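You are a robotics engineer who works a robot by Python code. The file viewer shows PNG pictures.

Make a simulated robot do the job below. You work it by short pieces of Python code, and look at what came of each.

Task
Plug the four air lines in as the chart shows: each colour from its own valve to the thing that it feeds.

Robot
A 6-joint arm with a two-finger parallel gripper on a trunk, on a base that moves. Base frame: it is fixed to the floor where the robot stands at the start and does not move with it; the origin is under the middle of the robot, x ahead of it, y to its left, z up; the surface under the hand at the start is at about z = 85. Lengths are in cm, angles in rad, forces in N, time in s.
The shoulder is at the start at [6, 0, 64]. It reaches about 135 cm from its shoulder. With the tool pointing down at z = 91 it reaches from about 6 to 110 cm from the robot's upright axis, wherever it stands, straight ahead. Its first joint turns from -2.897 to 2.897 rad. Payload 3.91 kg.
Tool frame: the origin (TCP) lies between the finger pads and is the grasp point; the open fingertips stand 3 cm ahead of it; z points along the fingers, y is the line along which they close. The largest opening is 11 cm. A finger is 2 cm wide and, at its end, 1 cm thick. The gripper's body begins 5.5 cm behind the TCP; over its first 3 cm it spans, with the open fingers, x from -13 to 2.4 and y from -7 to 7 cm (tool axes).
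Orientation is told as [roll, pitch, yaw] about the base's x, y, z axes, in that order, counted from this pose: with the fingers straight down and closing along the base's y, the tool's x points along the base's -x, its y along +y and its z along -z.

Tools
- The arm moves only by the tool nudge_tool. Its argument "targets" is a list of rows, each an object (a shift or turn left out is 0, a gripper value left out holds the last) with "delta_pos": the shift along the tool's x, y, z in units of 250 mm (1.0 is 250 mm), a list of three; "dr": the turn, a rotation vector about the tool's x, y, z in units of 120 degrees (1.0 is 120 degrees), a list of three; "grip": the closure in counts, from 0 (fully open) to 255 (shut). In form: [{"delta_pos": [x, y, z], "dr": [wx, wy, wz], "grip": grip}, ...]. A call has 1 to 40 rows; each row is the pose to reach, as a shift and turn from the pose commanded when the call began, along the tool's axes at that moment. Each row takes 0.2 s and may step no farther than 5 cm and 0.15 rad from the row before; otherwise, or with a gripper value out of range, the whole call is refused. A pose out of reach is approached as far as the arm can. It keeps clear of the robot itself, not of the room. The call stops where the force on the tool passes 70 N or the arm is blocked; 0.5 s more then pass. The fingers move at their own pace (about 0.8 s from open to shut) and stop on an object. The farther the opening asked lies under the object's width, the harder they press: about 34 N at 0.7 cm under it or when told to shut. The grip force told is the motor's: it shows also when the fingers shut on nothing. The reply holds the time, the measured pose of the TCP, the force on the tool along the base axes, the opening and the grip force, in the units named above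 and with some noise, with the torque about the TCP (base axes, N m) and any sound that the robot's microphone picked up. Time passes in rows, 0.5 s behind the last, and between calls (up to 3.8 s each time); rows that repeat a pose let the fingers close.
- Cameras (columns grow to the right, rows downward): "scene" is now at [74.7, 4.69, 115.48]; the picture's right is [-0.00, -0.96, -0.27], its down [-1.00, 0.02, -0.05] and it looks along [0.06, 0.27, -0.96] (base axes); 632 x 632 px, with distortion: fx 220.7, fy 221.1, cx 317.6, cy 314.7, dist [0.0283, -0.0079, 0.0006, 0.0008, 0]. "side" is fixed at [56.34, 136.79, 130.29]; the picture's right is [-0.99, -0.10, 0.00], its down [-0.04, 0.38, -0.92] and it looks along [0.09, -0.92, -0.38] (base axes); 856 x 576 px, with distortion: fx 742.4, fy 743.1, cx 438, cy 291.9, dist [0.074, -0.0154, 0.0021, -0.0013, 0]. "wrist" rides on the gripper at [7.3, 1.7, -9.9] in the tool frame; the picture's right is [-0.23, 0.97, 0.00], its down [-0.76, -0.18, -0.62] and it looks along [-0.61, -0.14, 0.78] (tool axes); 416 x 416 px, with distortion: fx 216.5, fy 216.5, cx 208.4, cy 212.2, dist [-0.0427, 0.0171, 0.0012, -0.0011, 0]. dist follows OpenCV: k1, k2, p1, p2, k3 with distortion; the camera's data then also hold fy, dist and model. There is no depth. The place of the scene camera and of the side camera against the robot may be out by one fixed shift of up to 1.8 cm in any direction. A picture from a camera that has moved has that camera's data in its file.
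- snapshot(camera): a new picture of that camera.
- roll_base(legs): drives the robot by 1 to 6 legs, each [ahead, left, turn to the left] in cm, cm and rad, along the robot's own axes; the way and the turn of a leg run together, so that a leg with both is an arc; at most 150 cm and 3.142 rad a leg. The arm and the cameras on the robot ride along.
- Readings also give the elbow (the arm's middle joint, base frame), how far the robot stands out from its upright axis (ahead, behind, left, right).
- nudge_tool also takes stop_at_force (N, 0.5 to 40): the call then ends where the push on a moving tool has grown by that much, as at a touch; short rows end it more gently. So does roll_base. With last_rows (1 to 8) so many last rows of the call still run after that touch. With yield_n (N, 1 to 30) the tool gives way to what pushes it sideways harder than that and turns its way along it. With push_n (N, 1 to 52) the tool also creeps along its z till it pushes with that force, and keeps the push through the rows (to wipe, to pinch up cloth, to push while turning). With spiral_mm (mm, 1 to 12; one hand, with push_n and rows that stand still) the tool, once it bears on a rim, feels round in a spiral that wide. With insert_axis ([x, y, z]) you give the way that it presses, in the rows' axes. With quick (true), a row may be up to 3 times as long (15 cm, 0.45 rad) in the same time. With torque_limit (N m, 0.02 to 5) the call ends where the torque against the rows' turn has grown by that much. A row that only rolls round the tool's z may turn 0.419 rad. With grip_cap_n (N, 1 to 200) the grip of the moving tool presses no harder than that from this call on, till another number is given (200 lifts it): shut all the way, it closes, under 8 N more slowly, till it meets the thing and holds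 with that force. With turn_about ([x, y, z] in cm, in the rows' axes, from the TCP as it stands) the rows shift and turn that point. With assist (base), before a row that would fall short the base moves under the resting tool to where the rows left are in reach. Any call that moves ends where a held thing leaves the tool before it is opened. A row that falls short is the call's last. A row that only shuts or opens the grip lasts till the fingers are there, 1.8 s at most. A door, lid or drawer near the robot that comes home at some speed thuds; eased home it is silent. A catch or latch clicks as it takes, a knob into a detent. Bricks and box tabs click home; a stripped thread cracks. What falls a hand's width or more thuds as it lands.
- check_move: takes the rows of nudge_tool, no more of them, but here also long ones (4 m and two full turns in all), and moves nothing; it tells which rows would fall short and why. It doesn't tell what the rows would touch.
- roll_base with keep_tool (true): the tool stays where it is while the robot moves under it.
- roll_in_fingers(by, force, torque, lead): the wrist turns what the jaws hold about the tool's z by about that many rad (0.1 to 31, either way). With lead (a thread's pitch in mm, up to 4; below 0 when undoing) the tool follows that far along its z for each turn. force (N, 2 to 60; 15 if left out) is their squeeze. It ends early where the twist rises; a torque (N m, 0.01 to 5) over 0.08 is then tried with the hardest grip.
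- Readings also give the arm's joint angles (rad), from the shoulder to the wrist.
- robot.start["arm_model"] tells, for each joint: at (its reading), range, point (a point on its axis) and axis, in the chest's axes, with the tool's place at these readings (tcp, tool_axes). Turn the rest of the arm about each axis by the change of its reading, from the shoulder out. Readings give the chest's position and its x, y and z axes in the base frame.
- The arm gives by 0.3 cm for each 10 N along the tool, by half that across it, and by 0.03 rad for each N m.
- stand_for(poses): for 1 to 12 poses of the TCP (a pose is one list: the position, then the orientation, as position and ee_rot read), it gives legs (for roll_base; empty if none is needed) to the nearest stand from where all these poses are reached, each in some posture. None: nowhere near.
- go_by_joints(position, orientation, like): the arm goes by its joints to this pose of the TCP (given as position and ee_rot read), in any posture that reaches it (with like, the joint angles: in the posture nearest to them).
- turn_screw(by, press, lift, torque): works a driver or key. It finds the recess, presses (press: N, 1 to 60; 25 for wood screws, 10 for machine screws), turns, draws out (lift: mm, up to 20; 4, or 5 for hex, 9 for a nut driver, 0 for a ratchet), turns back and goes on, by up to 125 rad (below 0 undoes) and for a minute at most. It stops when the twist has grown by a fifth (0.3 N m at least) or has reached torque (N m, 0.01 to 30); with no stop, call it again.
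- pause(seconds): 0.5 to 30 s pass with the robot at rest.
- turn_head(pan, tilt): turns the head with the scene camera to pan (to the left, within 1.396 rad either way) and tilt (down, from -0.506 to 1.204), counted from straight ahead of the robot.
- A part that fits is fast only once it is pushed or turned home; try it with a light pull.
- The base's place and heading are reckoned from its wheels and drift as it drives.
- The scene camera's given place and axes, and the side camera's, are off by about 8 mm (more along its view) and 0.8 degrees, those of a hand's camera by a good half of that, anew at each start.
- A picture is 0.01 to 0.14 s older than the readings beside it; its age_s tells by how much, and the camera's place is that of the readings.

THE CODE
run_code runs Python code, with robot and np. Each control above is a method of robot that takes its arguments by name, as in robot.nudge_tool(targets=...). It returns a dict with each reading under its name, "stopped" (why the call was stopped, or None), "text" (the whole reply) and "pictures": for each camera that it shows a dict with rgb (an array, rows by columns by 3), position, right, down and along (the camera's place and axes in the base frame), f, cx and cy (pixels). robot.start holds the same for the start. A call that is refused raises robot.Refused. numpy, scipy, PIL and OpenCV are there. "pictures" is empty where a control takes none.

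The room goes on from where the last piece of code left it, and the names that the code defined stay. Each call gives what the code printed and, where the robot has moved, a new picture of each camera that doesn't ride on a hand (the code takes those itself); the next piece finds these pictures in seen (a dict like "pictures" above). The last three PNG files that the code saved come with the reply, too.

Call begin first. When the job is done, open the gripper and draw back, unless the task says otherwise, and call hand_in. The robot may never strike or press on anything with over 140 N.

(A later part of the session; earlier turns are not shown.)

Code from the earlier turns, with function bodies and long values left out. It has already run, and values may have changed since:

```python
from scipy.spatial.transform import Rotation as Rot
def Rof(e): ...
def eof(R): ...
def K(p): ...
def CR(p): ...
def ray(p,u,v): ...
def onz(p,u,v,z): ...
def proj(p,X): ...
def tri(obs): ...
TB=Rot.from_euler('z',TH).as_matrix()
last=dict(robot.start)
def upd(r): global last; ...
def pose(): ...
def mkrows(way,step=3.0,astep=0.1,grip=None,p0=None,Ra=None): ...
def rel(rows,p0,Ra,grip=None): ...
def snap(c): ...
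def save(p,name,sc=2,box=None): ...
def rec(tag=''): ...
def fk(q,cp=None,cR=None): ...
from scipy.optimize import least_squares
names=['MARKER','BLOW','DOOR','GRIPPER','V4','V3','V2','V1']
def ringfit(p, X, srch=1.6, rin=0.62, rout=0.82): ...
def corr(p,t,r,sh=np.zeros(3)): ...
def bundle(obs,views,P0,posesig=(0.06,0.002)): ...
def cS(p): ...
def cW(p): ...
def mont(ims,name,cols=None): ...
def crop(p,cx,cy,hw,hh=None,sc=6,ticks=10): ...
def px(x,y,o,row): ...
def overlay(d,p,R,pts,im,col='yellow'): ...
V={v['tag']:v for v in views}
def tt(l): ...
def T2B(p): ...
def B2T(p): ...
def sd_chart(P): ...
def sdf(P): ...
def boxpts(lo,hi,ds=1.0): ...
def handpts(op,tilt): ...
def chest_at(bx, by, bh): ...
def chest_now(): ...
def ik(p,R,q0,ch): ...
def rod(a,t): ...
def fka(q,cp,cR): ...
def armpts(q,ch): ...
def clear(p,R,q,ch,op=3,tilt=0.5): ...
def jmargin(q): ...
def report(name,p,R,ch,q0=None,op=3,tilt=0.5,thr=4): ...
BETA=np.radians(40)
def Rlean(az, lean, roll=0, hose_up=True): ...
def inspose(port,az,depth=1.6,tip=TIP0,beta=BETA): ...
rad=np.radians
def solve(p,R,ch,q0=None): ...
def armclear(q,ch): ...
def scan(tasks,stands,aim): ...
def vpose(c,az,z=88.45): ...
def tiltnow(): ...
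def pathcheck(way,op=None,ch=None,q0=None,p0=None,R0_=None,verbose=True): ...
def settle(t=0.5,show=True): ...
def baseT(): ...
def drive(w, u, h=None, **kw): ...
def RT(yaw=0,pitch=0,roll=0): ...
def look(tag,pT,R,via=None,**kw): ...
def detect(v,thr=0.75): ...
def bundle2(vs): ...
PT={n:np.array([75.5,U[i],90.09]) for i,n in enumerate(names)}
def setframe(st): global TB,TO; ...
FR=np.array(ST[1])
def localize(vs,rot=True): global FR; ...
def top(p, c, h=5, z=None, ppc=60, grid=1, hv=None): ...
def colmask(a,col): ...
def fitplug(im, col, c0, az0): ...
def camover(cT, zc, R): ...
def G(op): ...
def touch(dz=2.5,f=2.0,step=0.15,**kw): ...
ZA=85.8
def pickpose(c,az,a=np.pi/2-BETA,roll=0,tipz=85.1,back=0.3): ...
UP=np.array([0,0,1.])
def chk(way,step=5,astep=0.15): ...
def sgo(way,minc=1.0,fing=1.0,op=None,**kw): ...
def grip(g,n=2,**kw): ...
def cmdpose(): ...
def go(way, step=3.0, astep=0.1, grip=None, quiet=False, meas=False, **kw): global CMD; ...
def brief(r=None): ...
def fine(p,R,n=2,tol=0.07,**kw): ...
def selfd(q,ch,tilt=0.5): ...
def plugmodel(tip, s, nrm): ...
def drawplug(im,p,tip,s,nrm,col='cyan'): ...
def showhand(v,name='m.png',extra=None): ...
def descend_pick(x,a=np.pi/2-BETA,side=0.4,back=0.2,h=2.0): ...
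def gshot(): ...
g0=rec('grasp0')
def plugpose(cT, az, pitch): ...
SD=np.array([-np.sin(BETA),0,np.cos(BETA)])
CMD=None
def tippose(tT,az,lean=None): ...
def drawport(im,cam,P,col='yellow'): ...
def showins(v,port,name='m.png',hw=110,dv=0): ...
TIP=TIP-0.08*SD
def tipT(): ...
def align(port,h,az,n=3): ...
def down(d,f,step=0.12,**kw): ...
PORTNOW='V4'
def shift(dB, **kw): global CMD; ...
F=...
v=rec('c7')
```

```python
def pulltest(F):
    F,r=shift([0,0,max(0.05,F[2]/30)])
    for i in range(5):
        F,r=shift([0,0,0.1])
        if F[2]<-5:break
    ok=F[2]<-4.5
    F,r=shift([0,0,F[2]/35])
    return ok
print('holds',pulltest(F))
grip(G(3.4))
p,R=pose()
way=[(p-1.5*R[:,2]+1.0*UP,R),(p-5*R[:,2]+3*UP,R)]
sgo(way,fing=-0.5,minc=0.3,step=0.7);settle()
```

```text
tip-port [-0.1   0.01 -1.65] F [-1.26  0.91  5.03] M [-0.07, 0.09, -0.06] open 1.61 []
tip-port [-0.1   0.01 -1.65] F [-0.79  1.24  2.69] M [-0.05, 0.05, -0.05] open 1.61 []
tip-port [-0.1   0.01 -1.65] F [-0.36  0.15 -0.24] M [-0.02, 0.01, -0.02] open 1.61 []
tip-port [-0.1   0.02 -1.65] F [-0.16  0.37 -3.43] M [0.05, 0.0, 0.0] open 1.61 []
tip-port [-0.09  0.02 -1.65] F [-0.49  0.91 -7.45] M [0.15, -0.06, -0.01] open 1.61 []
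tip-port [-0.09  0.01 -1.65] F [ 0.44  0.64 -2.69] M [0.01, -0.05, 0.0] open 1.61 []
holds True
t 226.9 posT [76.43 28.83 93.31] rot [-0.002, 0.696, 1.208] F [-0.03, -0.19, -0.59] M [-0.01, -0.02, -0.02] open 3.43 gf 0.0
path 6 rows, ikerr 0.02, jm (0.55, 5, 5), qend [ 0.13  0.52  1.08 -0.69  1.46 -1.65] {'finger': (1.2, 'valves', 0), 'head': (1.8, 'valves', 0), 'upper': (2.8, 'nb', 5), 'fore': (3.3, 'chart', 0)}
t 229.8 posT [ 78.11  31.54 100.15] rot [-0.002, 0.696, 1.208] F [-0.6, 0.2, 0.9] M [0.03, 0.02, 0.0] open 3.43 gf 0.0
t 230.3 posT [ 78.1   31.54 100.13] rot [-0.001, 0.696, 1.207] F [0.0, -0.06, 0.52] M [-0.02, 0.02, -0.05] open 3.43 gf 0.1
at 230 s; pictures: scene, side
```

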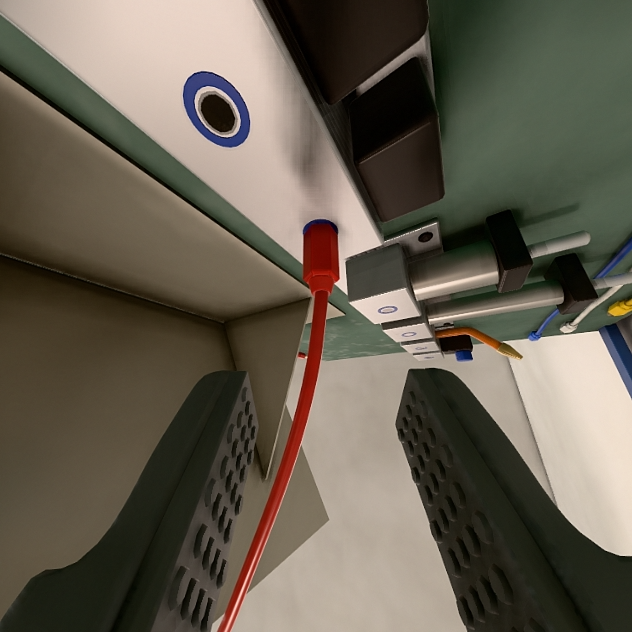

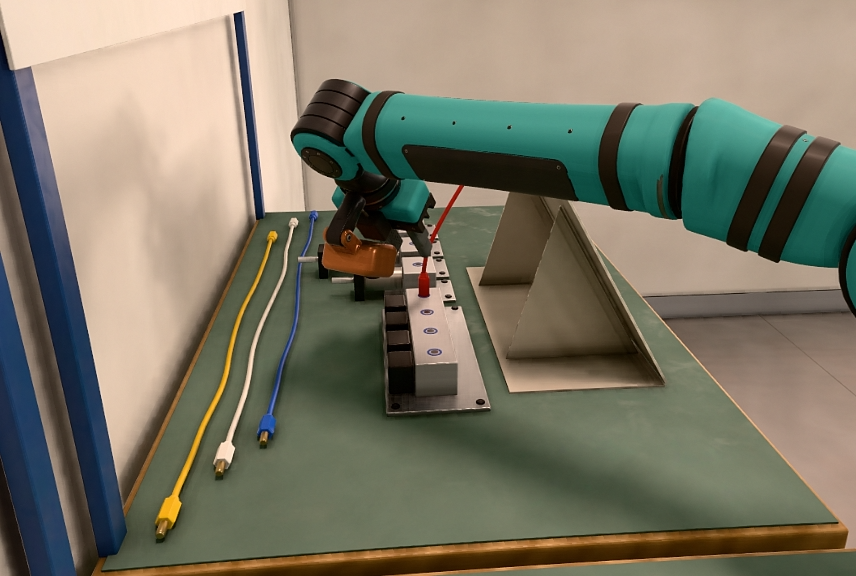

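```python
sgo([(T2B([81,42,104]),Rlean(rad(62),rad(30))),(T2B([84,54,102]),Rlean(rad(85),0))]);
drive(8.5,89,keep_tool=True);CMD=None;settle()
ch=chest_now()
for c in[(90,56),(88,58),(90,58),(92,58),(88,60),(92,60),(94,62),(88,63)]:
    for a in(-90,-82):
        p_,R_=pickpose(c,rad(a));q,e=solve(p_,R_,ch);print(c,a,'arm %.1f'%armclear(q,ch),jmargin(q),selfd(q,ch))
```

```text
path 19 rows, ikerr 0.01, jm (0.43, 5, 18), qend [ 0.03  0.38  1.18 -0.    1.58 -2.08] {'upper': (2.8, 'nb', 0)}
t 233.4 posT [ 84.    54.02 102.08] rot [0.004, 0.006, 1.683] F [-0.1, 0.0, 0.5] M [0.0, -0.07, 0.01] open 3.43 gf 0.2
t 236.8 posT [ 84.03  54.01 101.89] rot [0.006, 0.006, 1.681] F [0.0, 0.1, 1.1] M [0.01, 0.0, -0.01] open 3.43 gf 0.1
base [ 8.35 89.27 -0.56]
t 237.3 posT [ 84.02  54.02 101.9 ] rot [0.006, 0.006, 1.681] F [-0.24, -0.06, -0.01] M [-0.01, 0.01, 0.0] open 3.43 gf 0.1
(90, 56) -90 arm 0.9 (0.22, 5) {'wcam': 5.0, 'head': 3.6, 'hbr': 1.5}
(90, 56) -82 arm 1.9 (0.12, 5) {'wcam': 5.0, 'head': 2.3, 'hbr': 0.8}
(88, 58) -90 arm 1.5 (0.25, 5) {'wcam': 5.0, 'head': 3.7, 'hbr': 1.5}
(88, 58) -82 arm 2.4 (0.15, 5) {'wcam': 5.0, 'head': 2.5, 'hbr': 0.9}
(90, 58) -90 arm 2.2 (0.24, 5) {'wcam': 5.0, 'head': 3.8, 'hbr': 1.6}
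(90, 58) -82 arm 3.0 (0.14, 5) {'wcam': 5.0, 'head': 2.6, 'hbr': 0.9}
(92, 58) -90 arm 2.8 (0.23, 5) {'wcam': 5.0, 'head': 3.8, 'hbr': 1.6}
(92, 58) -82 arm 1.8 (0.13, 5) {'wcam': 5.0, 'head': 2.6, 'hbr': 1.0}
(88, 60) -90 arm 2.8 (0.27, 5) {'wcam': 5.0, 'head': 4.0, 'hbr': 1.6}
(88, 60) -82 arm 3.7 (0.17, 5) {'wcam': 5.0, 'head': 2.8, 'hbr': 1.0}
(92, 60) -90 arm 3.6 (0.25, 5) {'wcam': 5.0, 'head': 4.0, 'hbr': 1.7}
(92, 60) -82 arm 2.3 (0.15, 5) {'wcam': 5.0, 'head': 2.8, 'hbr': 1.1}
(94, 62) -90 arm 2.9 (0.26, 5) {'wcam': 5.0, 'head': 4.3, 'hbr': 1.8}
(94, 62) -82 arm 1.5 (0.16, 5) {'wcam': 5.0, 'head': 3.1, 'hbr': 1.2}
(88, 63) -90 arm 4.7 (0.3, 5) {'wcam': 5.0, 'head': 4.3, 'hbr': 1.8}
(88, 63) -82 arm 4.9 (0.2, 5) {'wcam': 5.0, 'head': 3.1, 'hbr': 1.2}
at 237 s; pictures: scene, side
```

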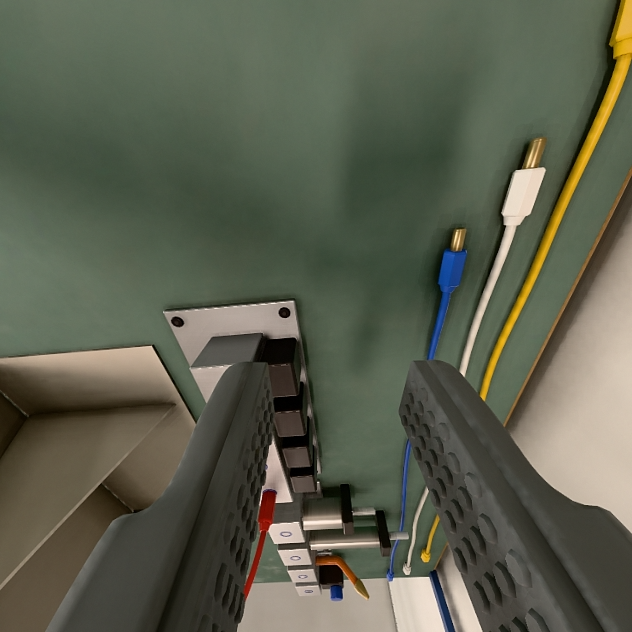

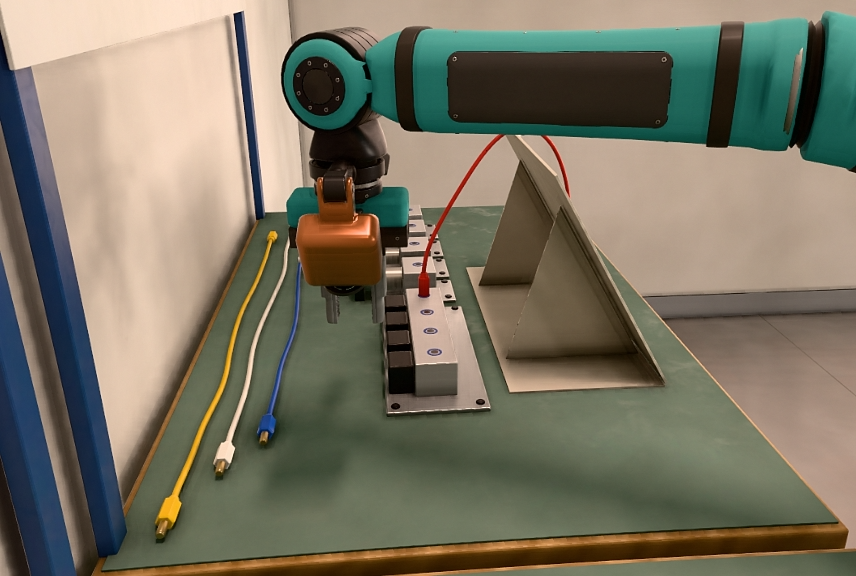

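```python
def localize(vs,thsig=0.003):
    global FR
    for v in vs: v['obs']=detect(v)
    def res(x):
        P=np.array([PT[n] for n in names])@Rot.from_euler('z',x[2]).as_matrix().T+[x[0],x[1],0];out=[]
        for v in vs:
            for c,f in(('S',cS),('W',cW)):
                ob=[a for a in v['obs'] if a[0]==c]
                if ob: out.append(((proj(f(v[c]),P[[a[1] for a in ob]])-np.array([a[2] for a in ob]))/0.6).ravel())
        return np.concatenate(out+[[(x[2]-FR[2])/thsig]])
    old=T2B(PT['V4']);s=least_squares(res,FR,loss='soft_l1');FR=s.x;setframe(FR)
    print('localize n',len(s.fun)//2,'rms px',round(float(s.fun.std()*0.6),2),'V4 moved',T2B(PT['V4'])-old,'theta',round(FR[2],4))
upd(robot.turn_head(pan=0,tilt=0.2))
va=look('m1',[84,42,104],Rlean(rad(90),0));vb=look('m2',[86,48,103],Rlean(rad(90),0));localize([va,vb])
upd(robot.turn_head(pan=0,tilt=0.5))
def vR(az): return Rlean(az,0,0,False)
def hover(col,c,az,h=94,op=3.4,show='m.png',**kw):
    d=np.array([np.cos(az),np.sin(az)])
    sgo([(T2B([*(np.array(c[:2])+1.8*d),h]),vR(az))],op=op,**kw);settle(show=False);v=rec(col)
    im=top(cS(v['S']),c,6,hv=5,ppc=50);x=fitplug(im,col,c,az);print(col,x[:2],'az deg',np.degrees(x[2]));im.save(show);return x
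sgo([(T2B([92,50,100]),vR(-np.pi/2))])
x=hover('blue',[94.5,52],-np.pi/2)
```

```text
path 9 rows, ikerr 0.02, jm (0.36, 5, 8), qend [-0.    0.43  1.07  0.    1.64 -2.13] {}
t 240.6 posT [ 83.95  41.86 104.08] rot [-0.001, 0.0, 1.767] F [0.05, -0.37, -0.14] M [0.01, -0.01, -0.04] open 3.43 gf 0.1
path 5 rows, ikerr 0.01, jm (0.37, 5, 0), qend [-0.08  0.4   1.13 -0.    1.61 -2.05] {}
t 242.1 posT [ 85.92  48.08 102.98] rot [0.0, -0.001, 1.767] F [0.29, -0.03, -0.21] M [0.01, 0.01, 0.02] open 3.43 gf 0.0
localize n 9 rms px 0.21 V4 moved [-0.18  0.02  0.  ] theta 0.1984
path 5 rows, ikerr 0.02, jm (0.4, 5, 0), qend [-0.13  0.48  1.06 -0.    1.6  -2.  ] {}
t 244.5 posT [ 92.09  50.1  100.12] rot [0.002, 0.001, 1.767] F [-0.1, -0.1, 0.4] M [-0.03, -0.01, 0.02] open 3.43 gf 0.0
path 5 rows, ikerr 0.01, jm (0.42, 5, 0), qend [-0.14  0.52  1.11  0.    1.51 -1.99] {}
t 245.5 posT [94.46 50.16 94.  ] rot [0.002, -0.001, 1.767] F [0.2, 0.1, -0.6] M [-0.01, 0.0, -0.01] open 3.43 gf 0.0
blue [94.5  52.03] az deg -89.97855219239077
at 246 s; pictures: scene, side, m.png
```

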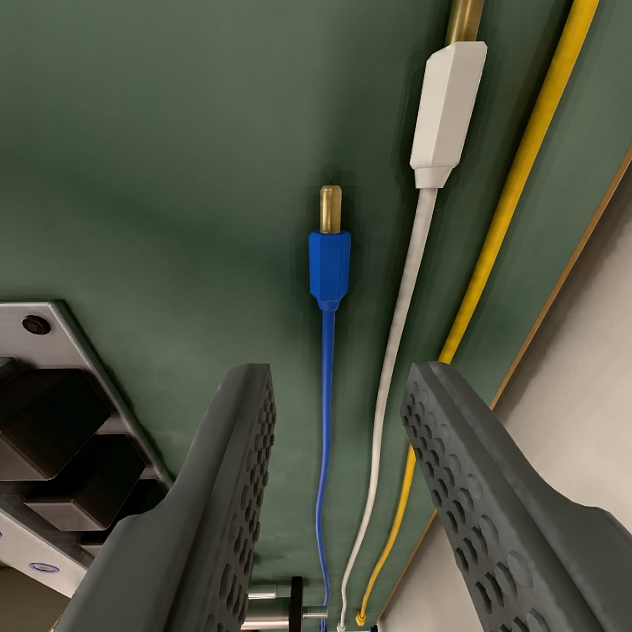

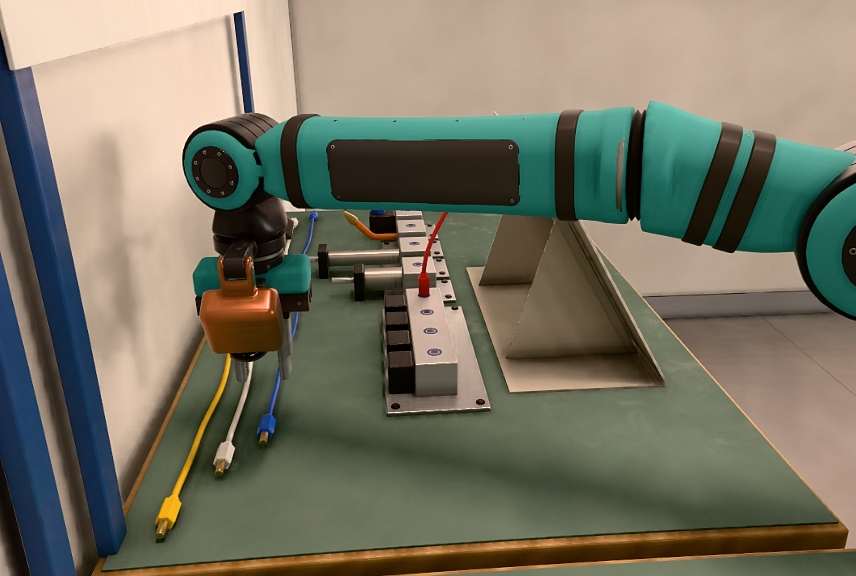

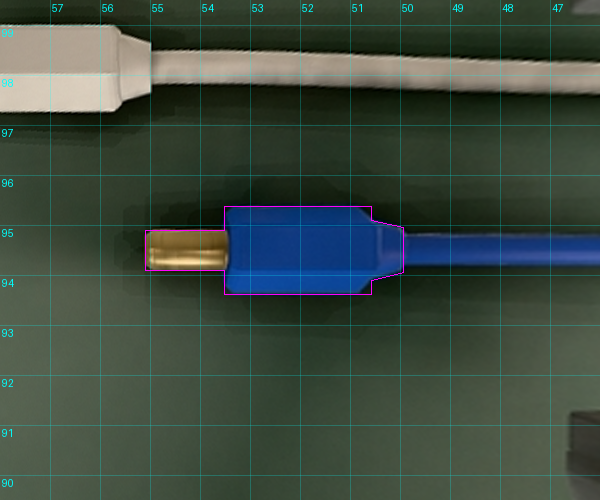

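```python
def vpick(x,R=None,z=88.15):
    R=vR(x[2]) if R is None else R
    sgo([(T2B([x[0],x[1],91]),R),(T2B([x[0],x[1],89.3]),R)],step=1.0,quiet=True);fine(T2B([x[0],x[1],89.3]),R,tol=0.12)
    go([(T2B([x[0],x[1],z]),R)],step=0.3,stop_at_force=5,meas=True)
    grip(255,grip_cap_n=14)
def vplace(c,az,via=(),lift=1.5,op=3.4,**kw):
    p,R=pose();z=p[2]
    way=[(p+lift*UP,R)]+list(via)+[(T2B([c[0],c[1],88.2+lift]),vR(az))]
    sgo(way,step=1.0,astep=0.06,fing=-0.1,**kw)
    go([(T2B([c[0],c[1],88.2]),vR(az))],step=0.3,stop_at_force=4)
    grip(G(op))
vpick(x)
assert last['opening']>1.3
vplace([92.5,60],rad(-90))
x=hover('blue',[92.5,60],-np.pi/2,fing=0)
```

```text
path 5 rows, ikerr 0.02, jm (0.52, 5, 0), qend [-0.16  0.5   1.22  0.    1.42 -1.97] {'finger': (1.3, 'table', 4)}
t 249.5 posT [94.47 52.11 87.95] rot [-0.003, 0.0, 1.775] F [1.4, 0.6, 0.8] M [0.01, 0.02, 0.0] open 3.43 gf 0.0
t 251.0 posT [94.43 52.01 88.09] rot [-0.01, 0.002, 1.775] F [0.24, 0.17, 0.18] M [-0.01, 0.01, -0.02] open 1.65 gf 12.5
path 7 rows, ikerr 0.02, jm (0.6, 5, 0), qend [-0.24  0.42  1.35 -0.    1.38 -1.89] {'finger': (1.6, 'table', 0)}
t 253.6 posT [92.55 59.93 89.72] rot [-0.008, 0.002, 1.775] F [0.2, -0.6, -0.1] M [0.0, 0.01, -0.01] open 1.65 gf 12.9
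t 255.8 posT [92.61 59.93 88.18] rot [0.003, 0.001, 1.776] F [-0.3, -0.4, -0.6] M [0.01, 0.03, -0.01] open 1.65 gf 13.2
t 256.6 posT [92.57 59.92 88.19] rot [0.003, 0.001, 1.776] F [-0.01, 0.01, -0.12] M [0.03, 0.01, -0.01] open 3.44 gf 0.1
path 5 rows, ikerr 0.01, jm (0.55, 5, 4), qend [-0.22  0.42  1.26  0.    1.46 -1.91] {'finger': (1.3, 'table', 0)}
t 257.7 posT [92.56 58.21 94.04] rot [-0.005, -0.001, 1.767] F [-0.7, 0.7, -0.4] M [-0.01, 0.02, -0.04] open 3.44 gf 0.0
blue [92.6  60.02] az deg -89.164168216615
at 258 s; pictures: scene, side, m.png
```

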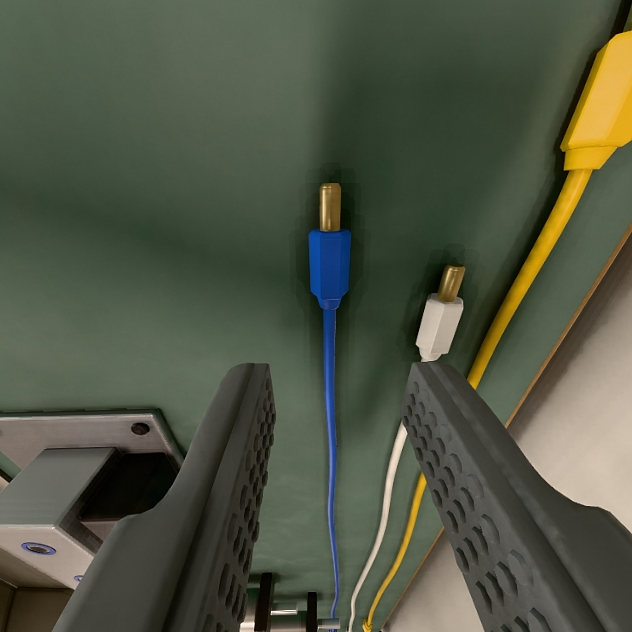

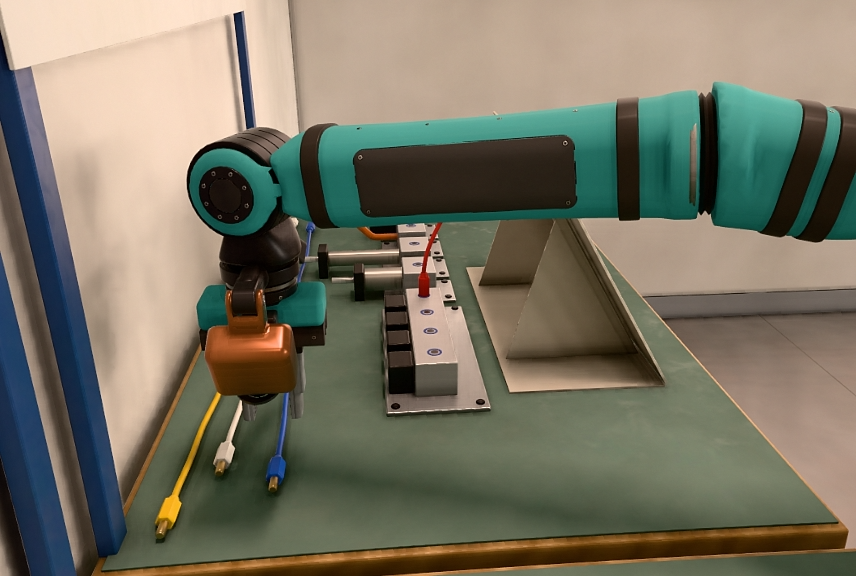

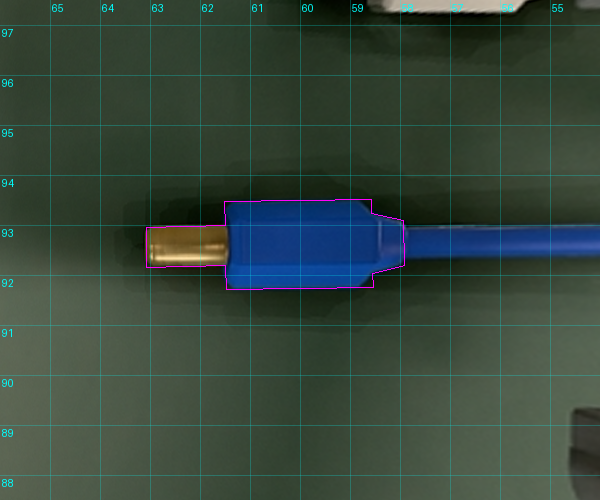

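```python
def lean_pick(x,a=np.pi/2-BETA,back=0.25,op=3.2,via=None,minc=1.0):
    global TIP,SD,g0
    pp,Rp=pickpose(x[:2],x[2],a=a,tipz=84.95,back=back)
    d=TB@np.array([np.cos(x[2]),np.sin(x[2]),0])
    pre=[(pp+5.5*UP-1.0*d,Rlean(x[2],a/2,0,False))] if via is None else via
    w_,jm,em,q=pathcheck(pre+[(pp+2.2*UP,Rp),(pp,Rp)],op=op);t=chk(pre+[(pp+2.2*UP,Rp),(pp-0.5*UP,Rp)])
    assert 'every row' in t,t
    assert all(v[0]>=minc for n,v in w_.items() if n!='finger'),w_
    go(pre+[(pp+2.2*UP,Rp)],step=1.5,astep=0.08,grip=G(op),quiet=True)
    go([(pp+1.0*UP,Rp)],step=0.5,quiet=True);fine(pp+1.0*UP,Rp,tol=0.12)
    pm,Rm=pose();go([(pm-1.7*UP,Rm)],step=0.12,stop_at_force=4,meas=True,quiet=True)
    for i in range(4):
        F,r=shift([0,0,-0.06 if i else 0.0])
        if F[2]>1.2:break
    p,R=pose();print('corner z %.2f'%(p+R@[1,0,3])[2],'off planned (tool y, along hose)',round((p-pp)@R[:,1],2),round((p-pp)@d,2))
    assert (p+R@[1,0,3])[2]<85.15
    grip(255,grip_cap_n=12);grip(255,grip_cap_n=22);settle(show=False)
    pg,Rg=pose();g0=rec('g0')
    TIP=Rg.T@(T2B([x[0],x[1],ZA])-3.05*d-pg);SD=Rg.T@-d;TIP[1]=0;SD[1]=0;SD/=np.linalg.norm(SD);print('TIP',TIP,'SD',SD)
    go([(pg+2*UP,Rg)],step=0.6,meas=True);settle(0.5)
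def showhand(v,name='m.png'):
    p,R=v['pos'],Rof(v['rot']);ims=[]
    for c,f,hw,hh,sc in(('S',cS,80,130,3),('W',cW,30,39,10)):
        cam=f(v[c]);u=proj(cam,p+R@(TIP-2.6*SD))[0];im=crop(cam,u[0],u[1],hw,hh,sc=sc,ticks=20)
        drawplug(im,cam,p+R@TIP,R@SD,R@np.cross(SD,[0,1,0]));ims.append(im)
    mont(ims,name)
PORTNOW='V3'
lean_pick(x)
showhand(rec('g1'))
```

```text
path 18 rows, ikerr 0.01, jm (0.22, 5, 15), qend [-0.06  0.58  1.26  0.75  1.76 -2.12] {'finger': (-0.0, 'table', 17), 'carrier': (3.4, 'table', 17), 'wcam': (1.6, 'table', 17), 'upper': (3.1, 'table2', 17)}
t 265.8 posT [92.52 58.17 87.63] rot [0.001, -0.875, 1.785] F [0.3, 1.8, 2.8] M [0.08, -0.02, 0.03] open 3.18 gf 0.1
    ["stopped in row 11: the force on the tool changed by as much as was asked; the commanded pose now lies on the row's line, as far along as the tool got"]
tip-port [16.94 30.   -4.35] F [-0.15  1.18  2.18] M [0.09, -0.04, 0.04] open 3.18 []
corner z 84.94 off planned (tool y, along hose) 0.11 -0.06
t 268.4 posT [92.56 58.14 87.63] rot [0.0, -0.872, 1.783] F [0.98, 0.99, 2.07] M [0.02, -0.04, -0.02] open 1.64 gf 9.6
t 268.9 posT [92.56 58.14 87.63] rot [0.001, -0.873, 1.782] F [1.15, -0.02, 1.83] M [-0.03, -0.06, -0.03] open 1.61 gf 20.8
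TIP [-1.77  0.    4.96] SD [-0.64  0.    0.77]
t 270.6 posT [92.65 57.96 89.83] rot [0.001, -0.872, 1.782] F [-0.5, -0.3, -0.2] M [-0.06, 0.01, -0.02] open 1.61 gf 20.1
t 271.1 posT [92.65 57.97 89.8 ] rot [0.001, -0.874, 1.782] F [0.06, -0.71, -0.11] M [-0.03, -0.01, -0.03] open 1.61 gf 19.8
at 271 s; pictures: scene, side, m.png
```

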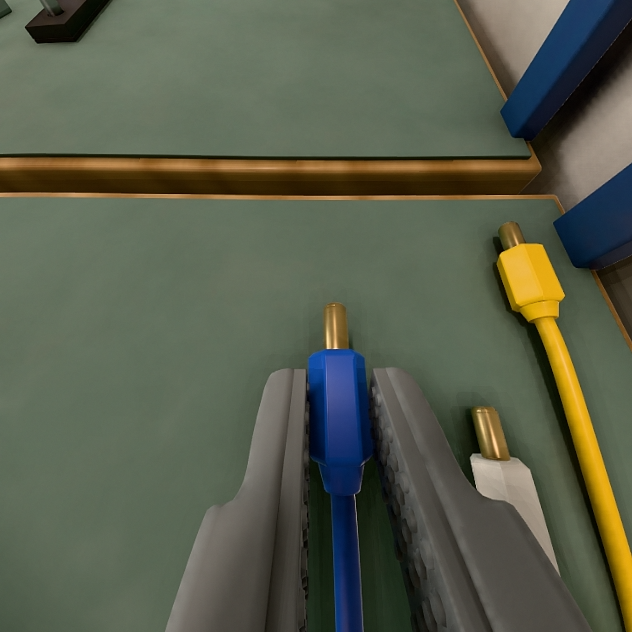

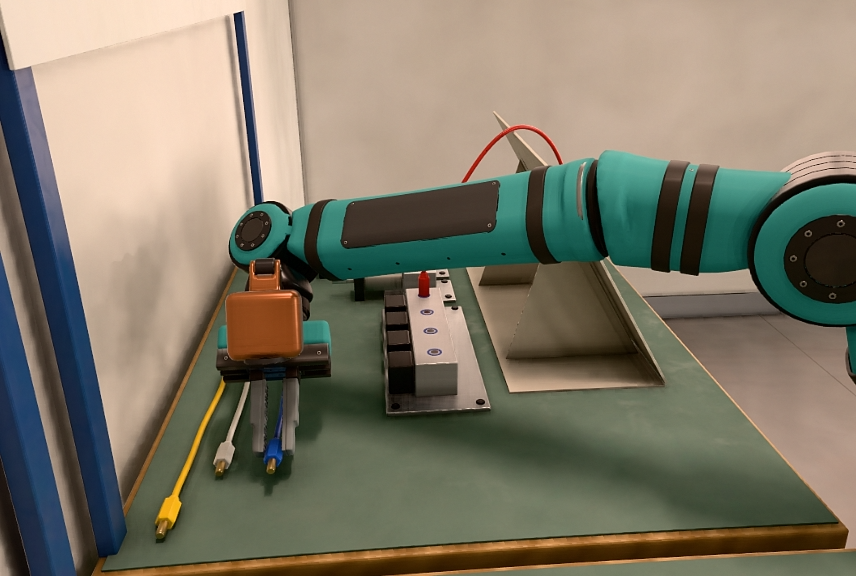

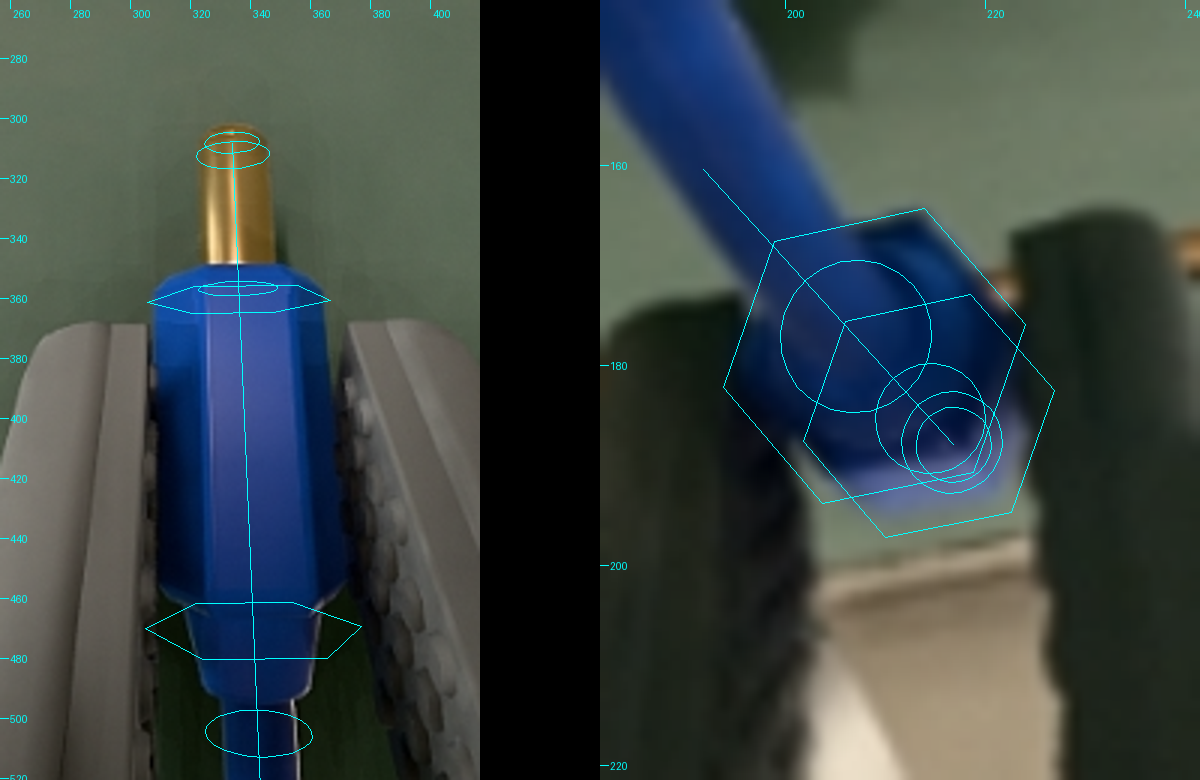

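```python
TIP=np.array([-1.71,0,5.0]);SD=np.array([-np.sin(BETA),0,np.cos(BETA)])
o=cS(V['overvalves']['S'])
az=rad(60)
way=[plugpose([93,57,93],rad(90),rad(-25)),plugpose([93,51,98],rad(88),0),tippose([89,41,102],rad(78),rad(30)),tippose([81,34,101],rad(65)),tippose([75.5,33,97],az)]
pathcheck(way+[tippose([75.5,33,88.5],az)])
sgo(way,step=1.2,astep=0.06);settle(0.5)
va=rec('b1');localize([va]);save(va['W'],'w.png',2)
```

```text
path 44 rows, ikerr 0.02, jm (0.23, 5, 0), qend [-0.04  0.37  1.44 -0.71  1.39 -1.41] {'finger': (0.2, 'valves', 43), 'head': (0.8, 'valves', 43), 'upper': (3.4, 'table2', 0)}
path 38 rows, ikerr 0.02, jm (0.23, 5, 0), qend [-0.04  0.35  1.3  -0.7   1.5  -1.51] {'finger': (2.7, 'table', 0), 'upper': (3.4, 'table2', 0)}
t 281.1 posT [ 76.51  34.53 101.87] rot [0.001, 0.697, 1.246] F [-1.0, -0.8, 0.1] M [0.03, 0.01, 0.01] open 1.61 gf 20.1
t 281.7 posT [ 76.52  34.53 101.92] rot [0.001, 0.699, 1.247] F [0.03, -0.14, -0.31] M [0.04, -0.02, 0.03] open 1.61 gf 20.5
localize n 2 rms px 0.17 V4 moved [ 0.05  0.03 -0.  ] theta 0.1987
at 282 s; pictures: scene, side, w.png
```

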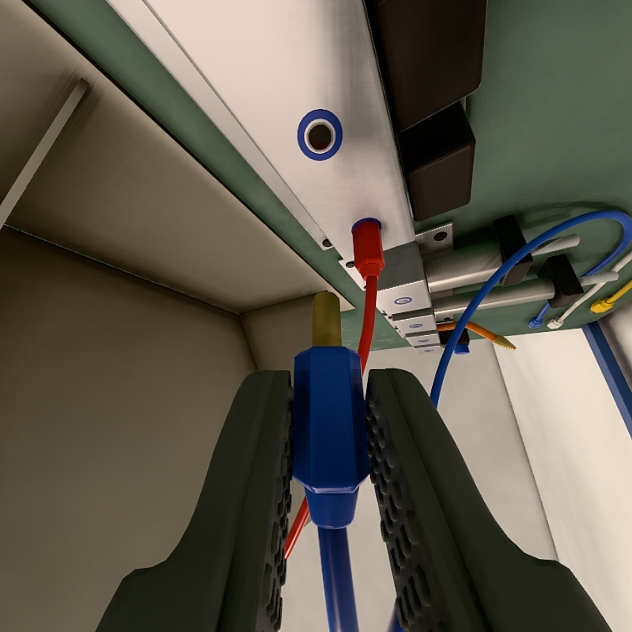

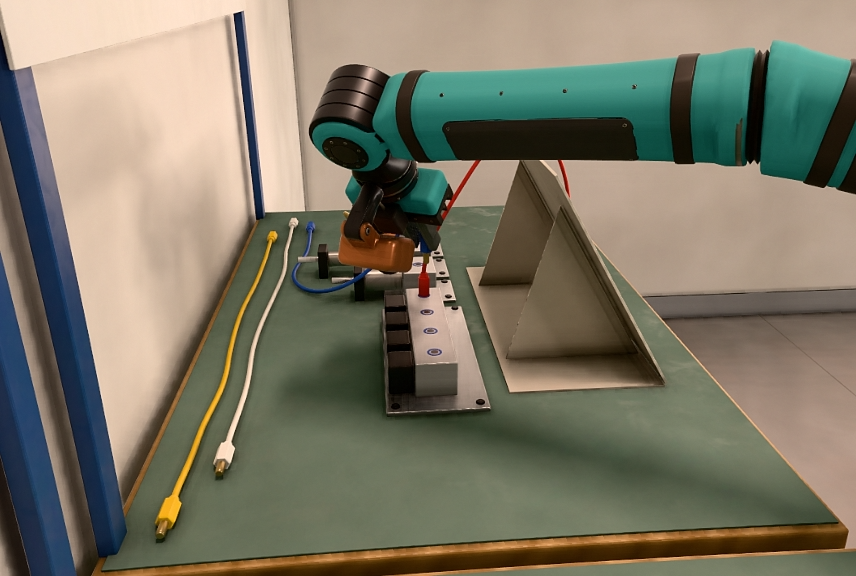

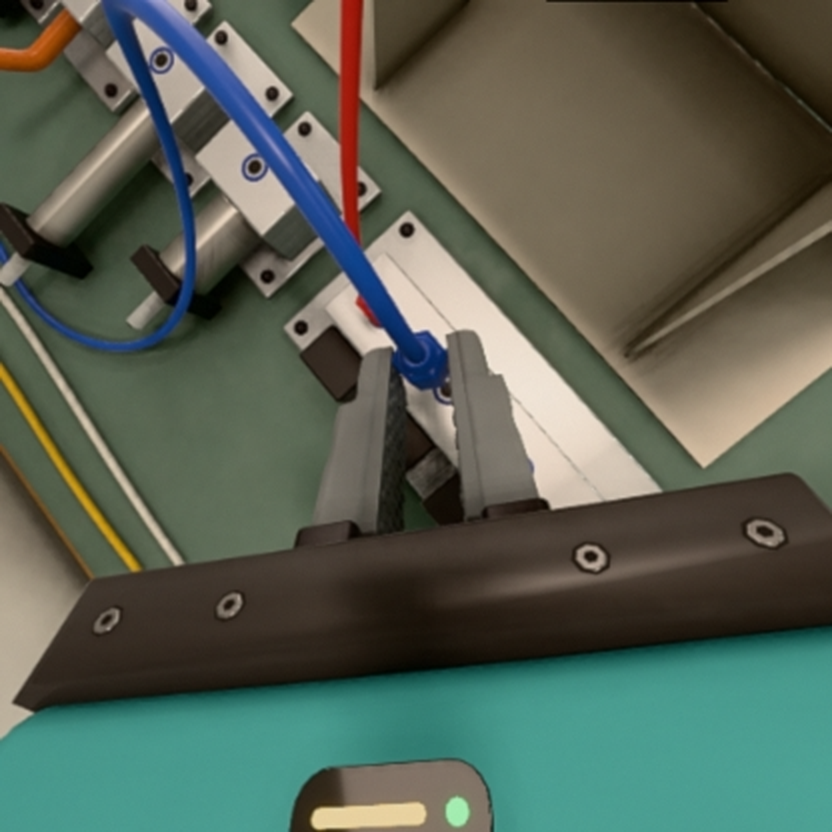

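```python
def portfix(port,vs):
    # local correction of the frame from the target ring seen close by
    global FR
    E=[]
    for v in vs:
        r=ringfit(cS(v['S']),T2B(PT[port]),srch=0.8)
        if r is not None: print('ring',round(float(r[1]),2),B2T(r[2])-PT[port])
        if r is not None and r[1]>0.7:E.append(r[2]-T2B(PT[port]))
    if E: FR=FR+np.array([*np.mean(E,0)[:2],0]);setframe(FR)
def approach(port,az):
    global PORTNOW
    PORTNOW=port;vs=[]
    for h in(5,3):
        sgo([tippose(PT[port]+[0,0,h],az)],step=0.8,quiet=True);settle(show=False);vs.append(rec(port))
    portfix(port,vs);align(port,0.5,az);v=rec(port);showins(v,port)
approach('V3',az)
```

```text
path 2 rows, ikerr 0.01, jm (0.52, 5, 0), qend [-0.04  0.36  1.34 -0.7   1.48 -1.49] {}
path 2 rows, ikerr 0.02, jm (0.54, 5, 0), qend [-0.04  0.36  1.37 -0.7   1.45 -1.46] {}
ring 0.92 [ 0.01  0.   -0.  ]
ring 0.93 [ 0.    0.01 -0.  ]
tip - port [ 0.04 -0.    0.46] axis [-0. -0. -1.]
at 287 s; pictures: scene, side, m.png
```

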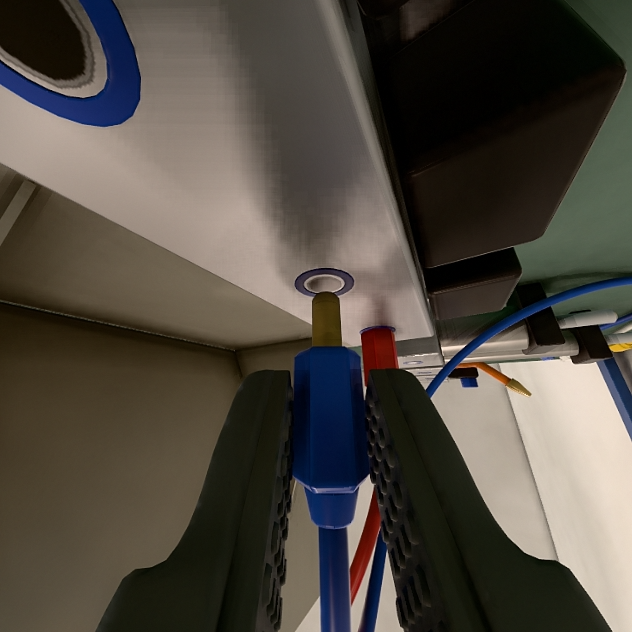

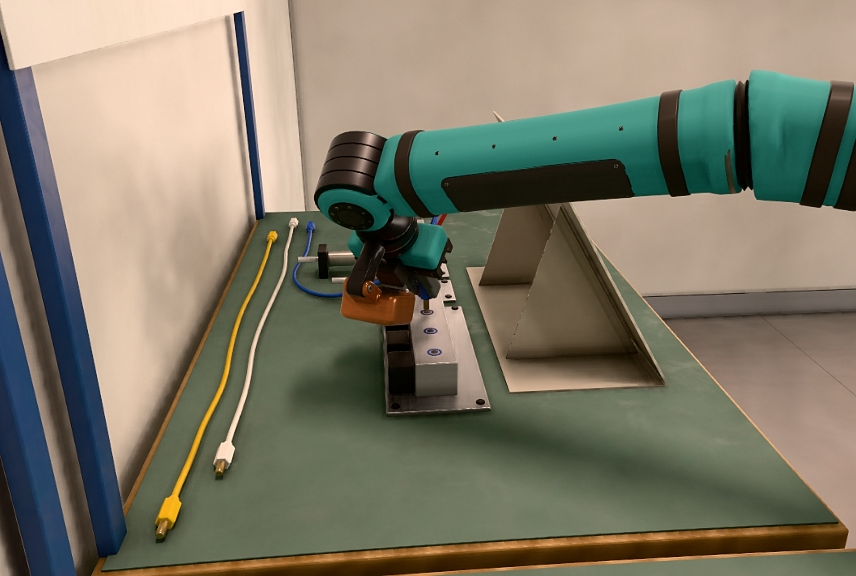

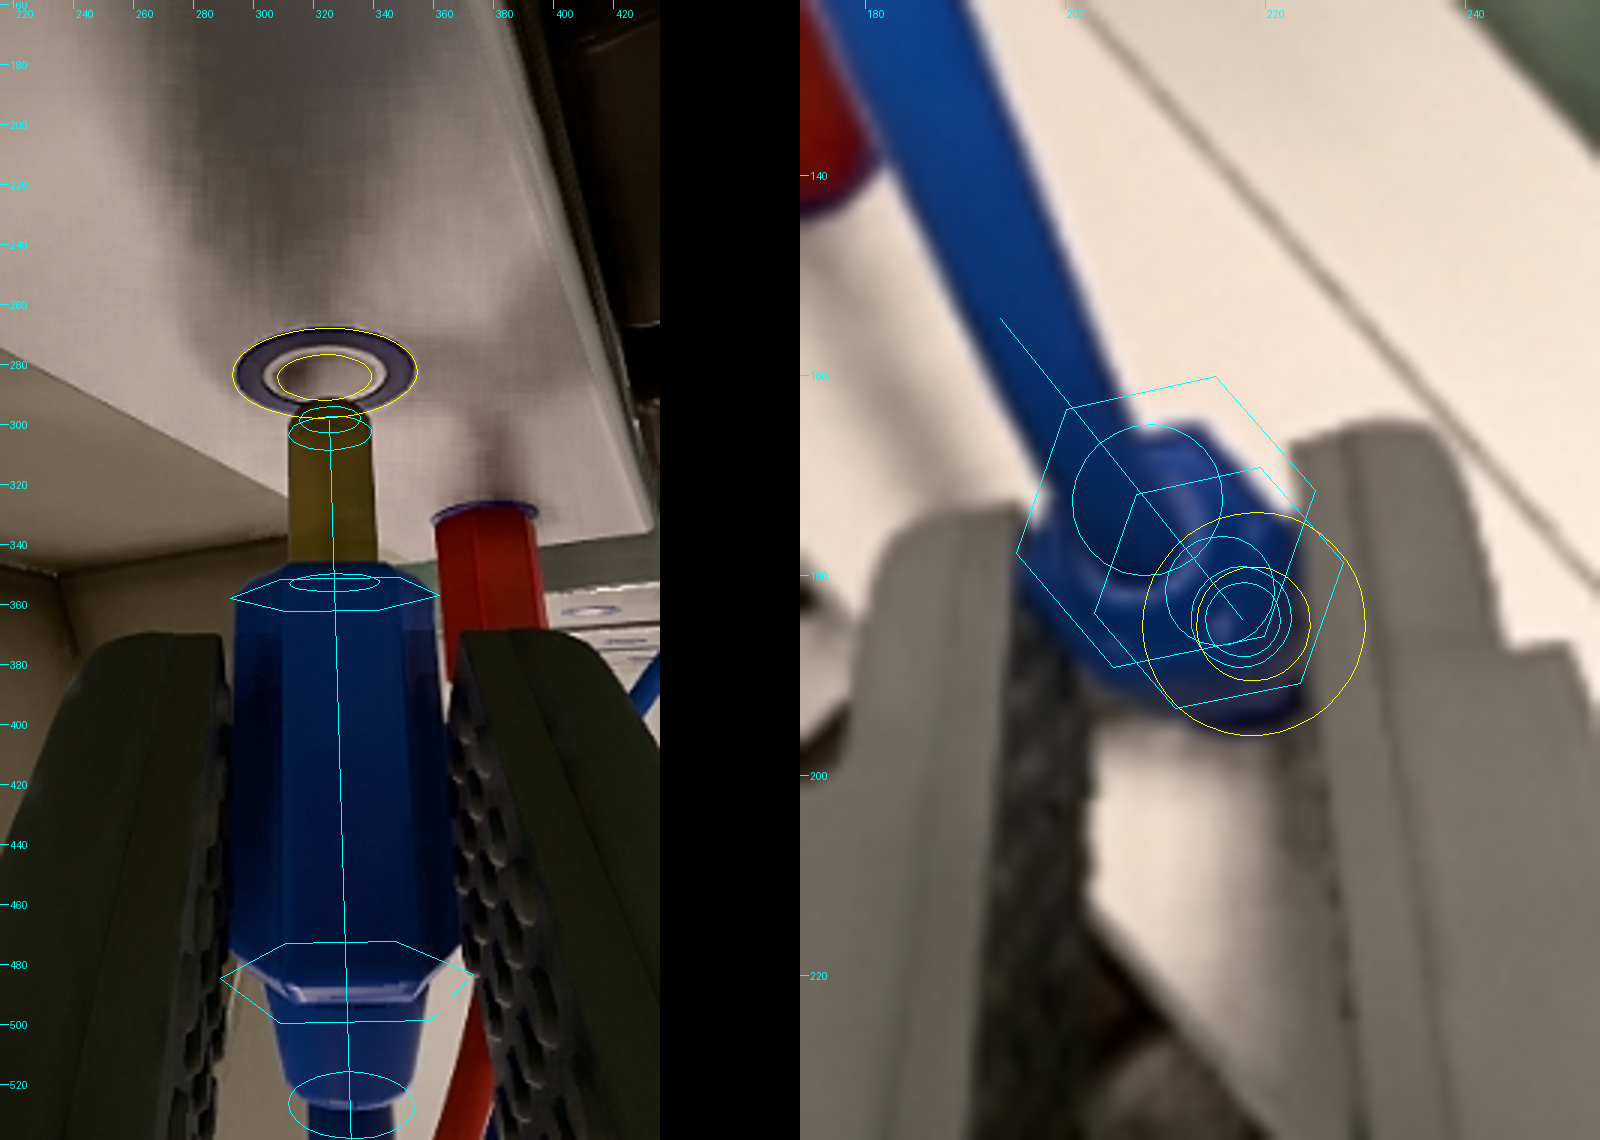

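```python
def insert(port):
    global PORTNOW
    PORTNOW=port;F=np.zeros(3);snapd=False
    for i in range(22):
        z=tipT()[2]-PT[port][2]
        F,r=shift([np.clip(0.015*F[0],-.06,.06),np.clip(0.015*F[1],-.06,.06),-0.22],stop_at_force=20)
        z=tipT()[2]-PT[port][2]
        if 'snap' in r['text']: snapd=True;F,r=shift([0,0,-0.12]);break
        if z>-0.35 and F[2]>8: print('on the rim');break
        if F[2]>22 or r['stopped'] or last['opening']<1.4: break
    return snapd,F
ok,F=insert('V3');print(ok)
showins(rec('V3in'),'V3')
if ok: print('holds',pulltest(F))
```

```text
tip-port [0.09 0.08 0.43] F [-0.19  0.27 -0.64] M [0.04, -0.01, 0.01] open 1.61 []
tip-port [0.08 0.13 0.16] F [ 0.09  0.15 -0.19] M [-0.02, -0.01, 0.03] open 1.61 []
tip-port [ 0.06  0.08 -0.19] F [ 0.06 -0.2   0.11] M [-0.02, 0.03, -0.01] open 1.61 []
tip-port [-0.02 -0.01 -0.1 ] F [-1.8  -2.18  2.9 ] M [-0.18, 0.12, -0.04] open 1.61 []
tip-port [-0.18  0.05 -0.42] F [-1.04 -1.31  3.34] M [-0.09, 0.1, -0.01] open 1.61 []
tip-port [-0.19 -0.07 -0.65] F [-0.22 -1.05  2.69] M [-0.07, 0.0, -0.01] open 1.61 []
tip-port [-0.04 -0.06 -0.81] F [-2.32 -0.84  3.28] M [-0.08, 0.14, -0.01] open 1.61 []
tip-port [-0.18 -0.01 -1.06] F [-0.18 -0.85  5.32] M [-0.11, 0.04, 0.04] open 1.61 []
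tip-port [-0.11 -0.11 -1.04] F [ 1.24 -1.49  9.7 ] M [-0.25, 0.07, 0.02] open 1.61 []
tip-port [ 0.01 -0.03 -1.16] F [-2.26 -0.73 12.61] M [-0.22, 0.21, -0.05] open 1.61 []
tip-port [-0.07 -0.   -1.59] F [ 0.04 -1.39  9.93] M [-0.23, 0.01, -0.03] open 1.61 ['heard: snap']
tip-port [-0.06  0.01 -1.64] F [ 0.4  -1.83 12.01] M [-0.3, 0.11, 0.09] open 1.61 []
True
tip-port [-0.05  0.01 -1.65] F [0.44 0.28 1.47] M [-0.09, -0.01, -0.03] open 1.61 []
tip-port [-0.06  0.02 -1.64] F [-0.11  0.35 -1.66] M [0.0, 0.04, -0.01] open 1.61 []
tip-port [-0.05  0.01 -1.64] F [ 0.5   0.53 -5.39] M [0.13, -0.03, 0.0] open 1.61 []
tip-port [-0.04  0.02 -1.64] F [ 0.4   0.49 -3.34] M [0.08, -0.08, -0.01] open 1.61 []
holds True
at 309 s; pictures: scene, side, m.png
```

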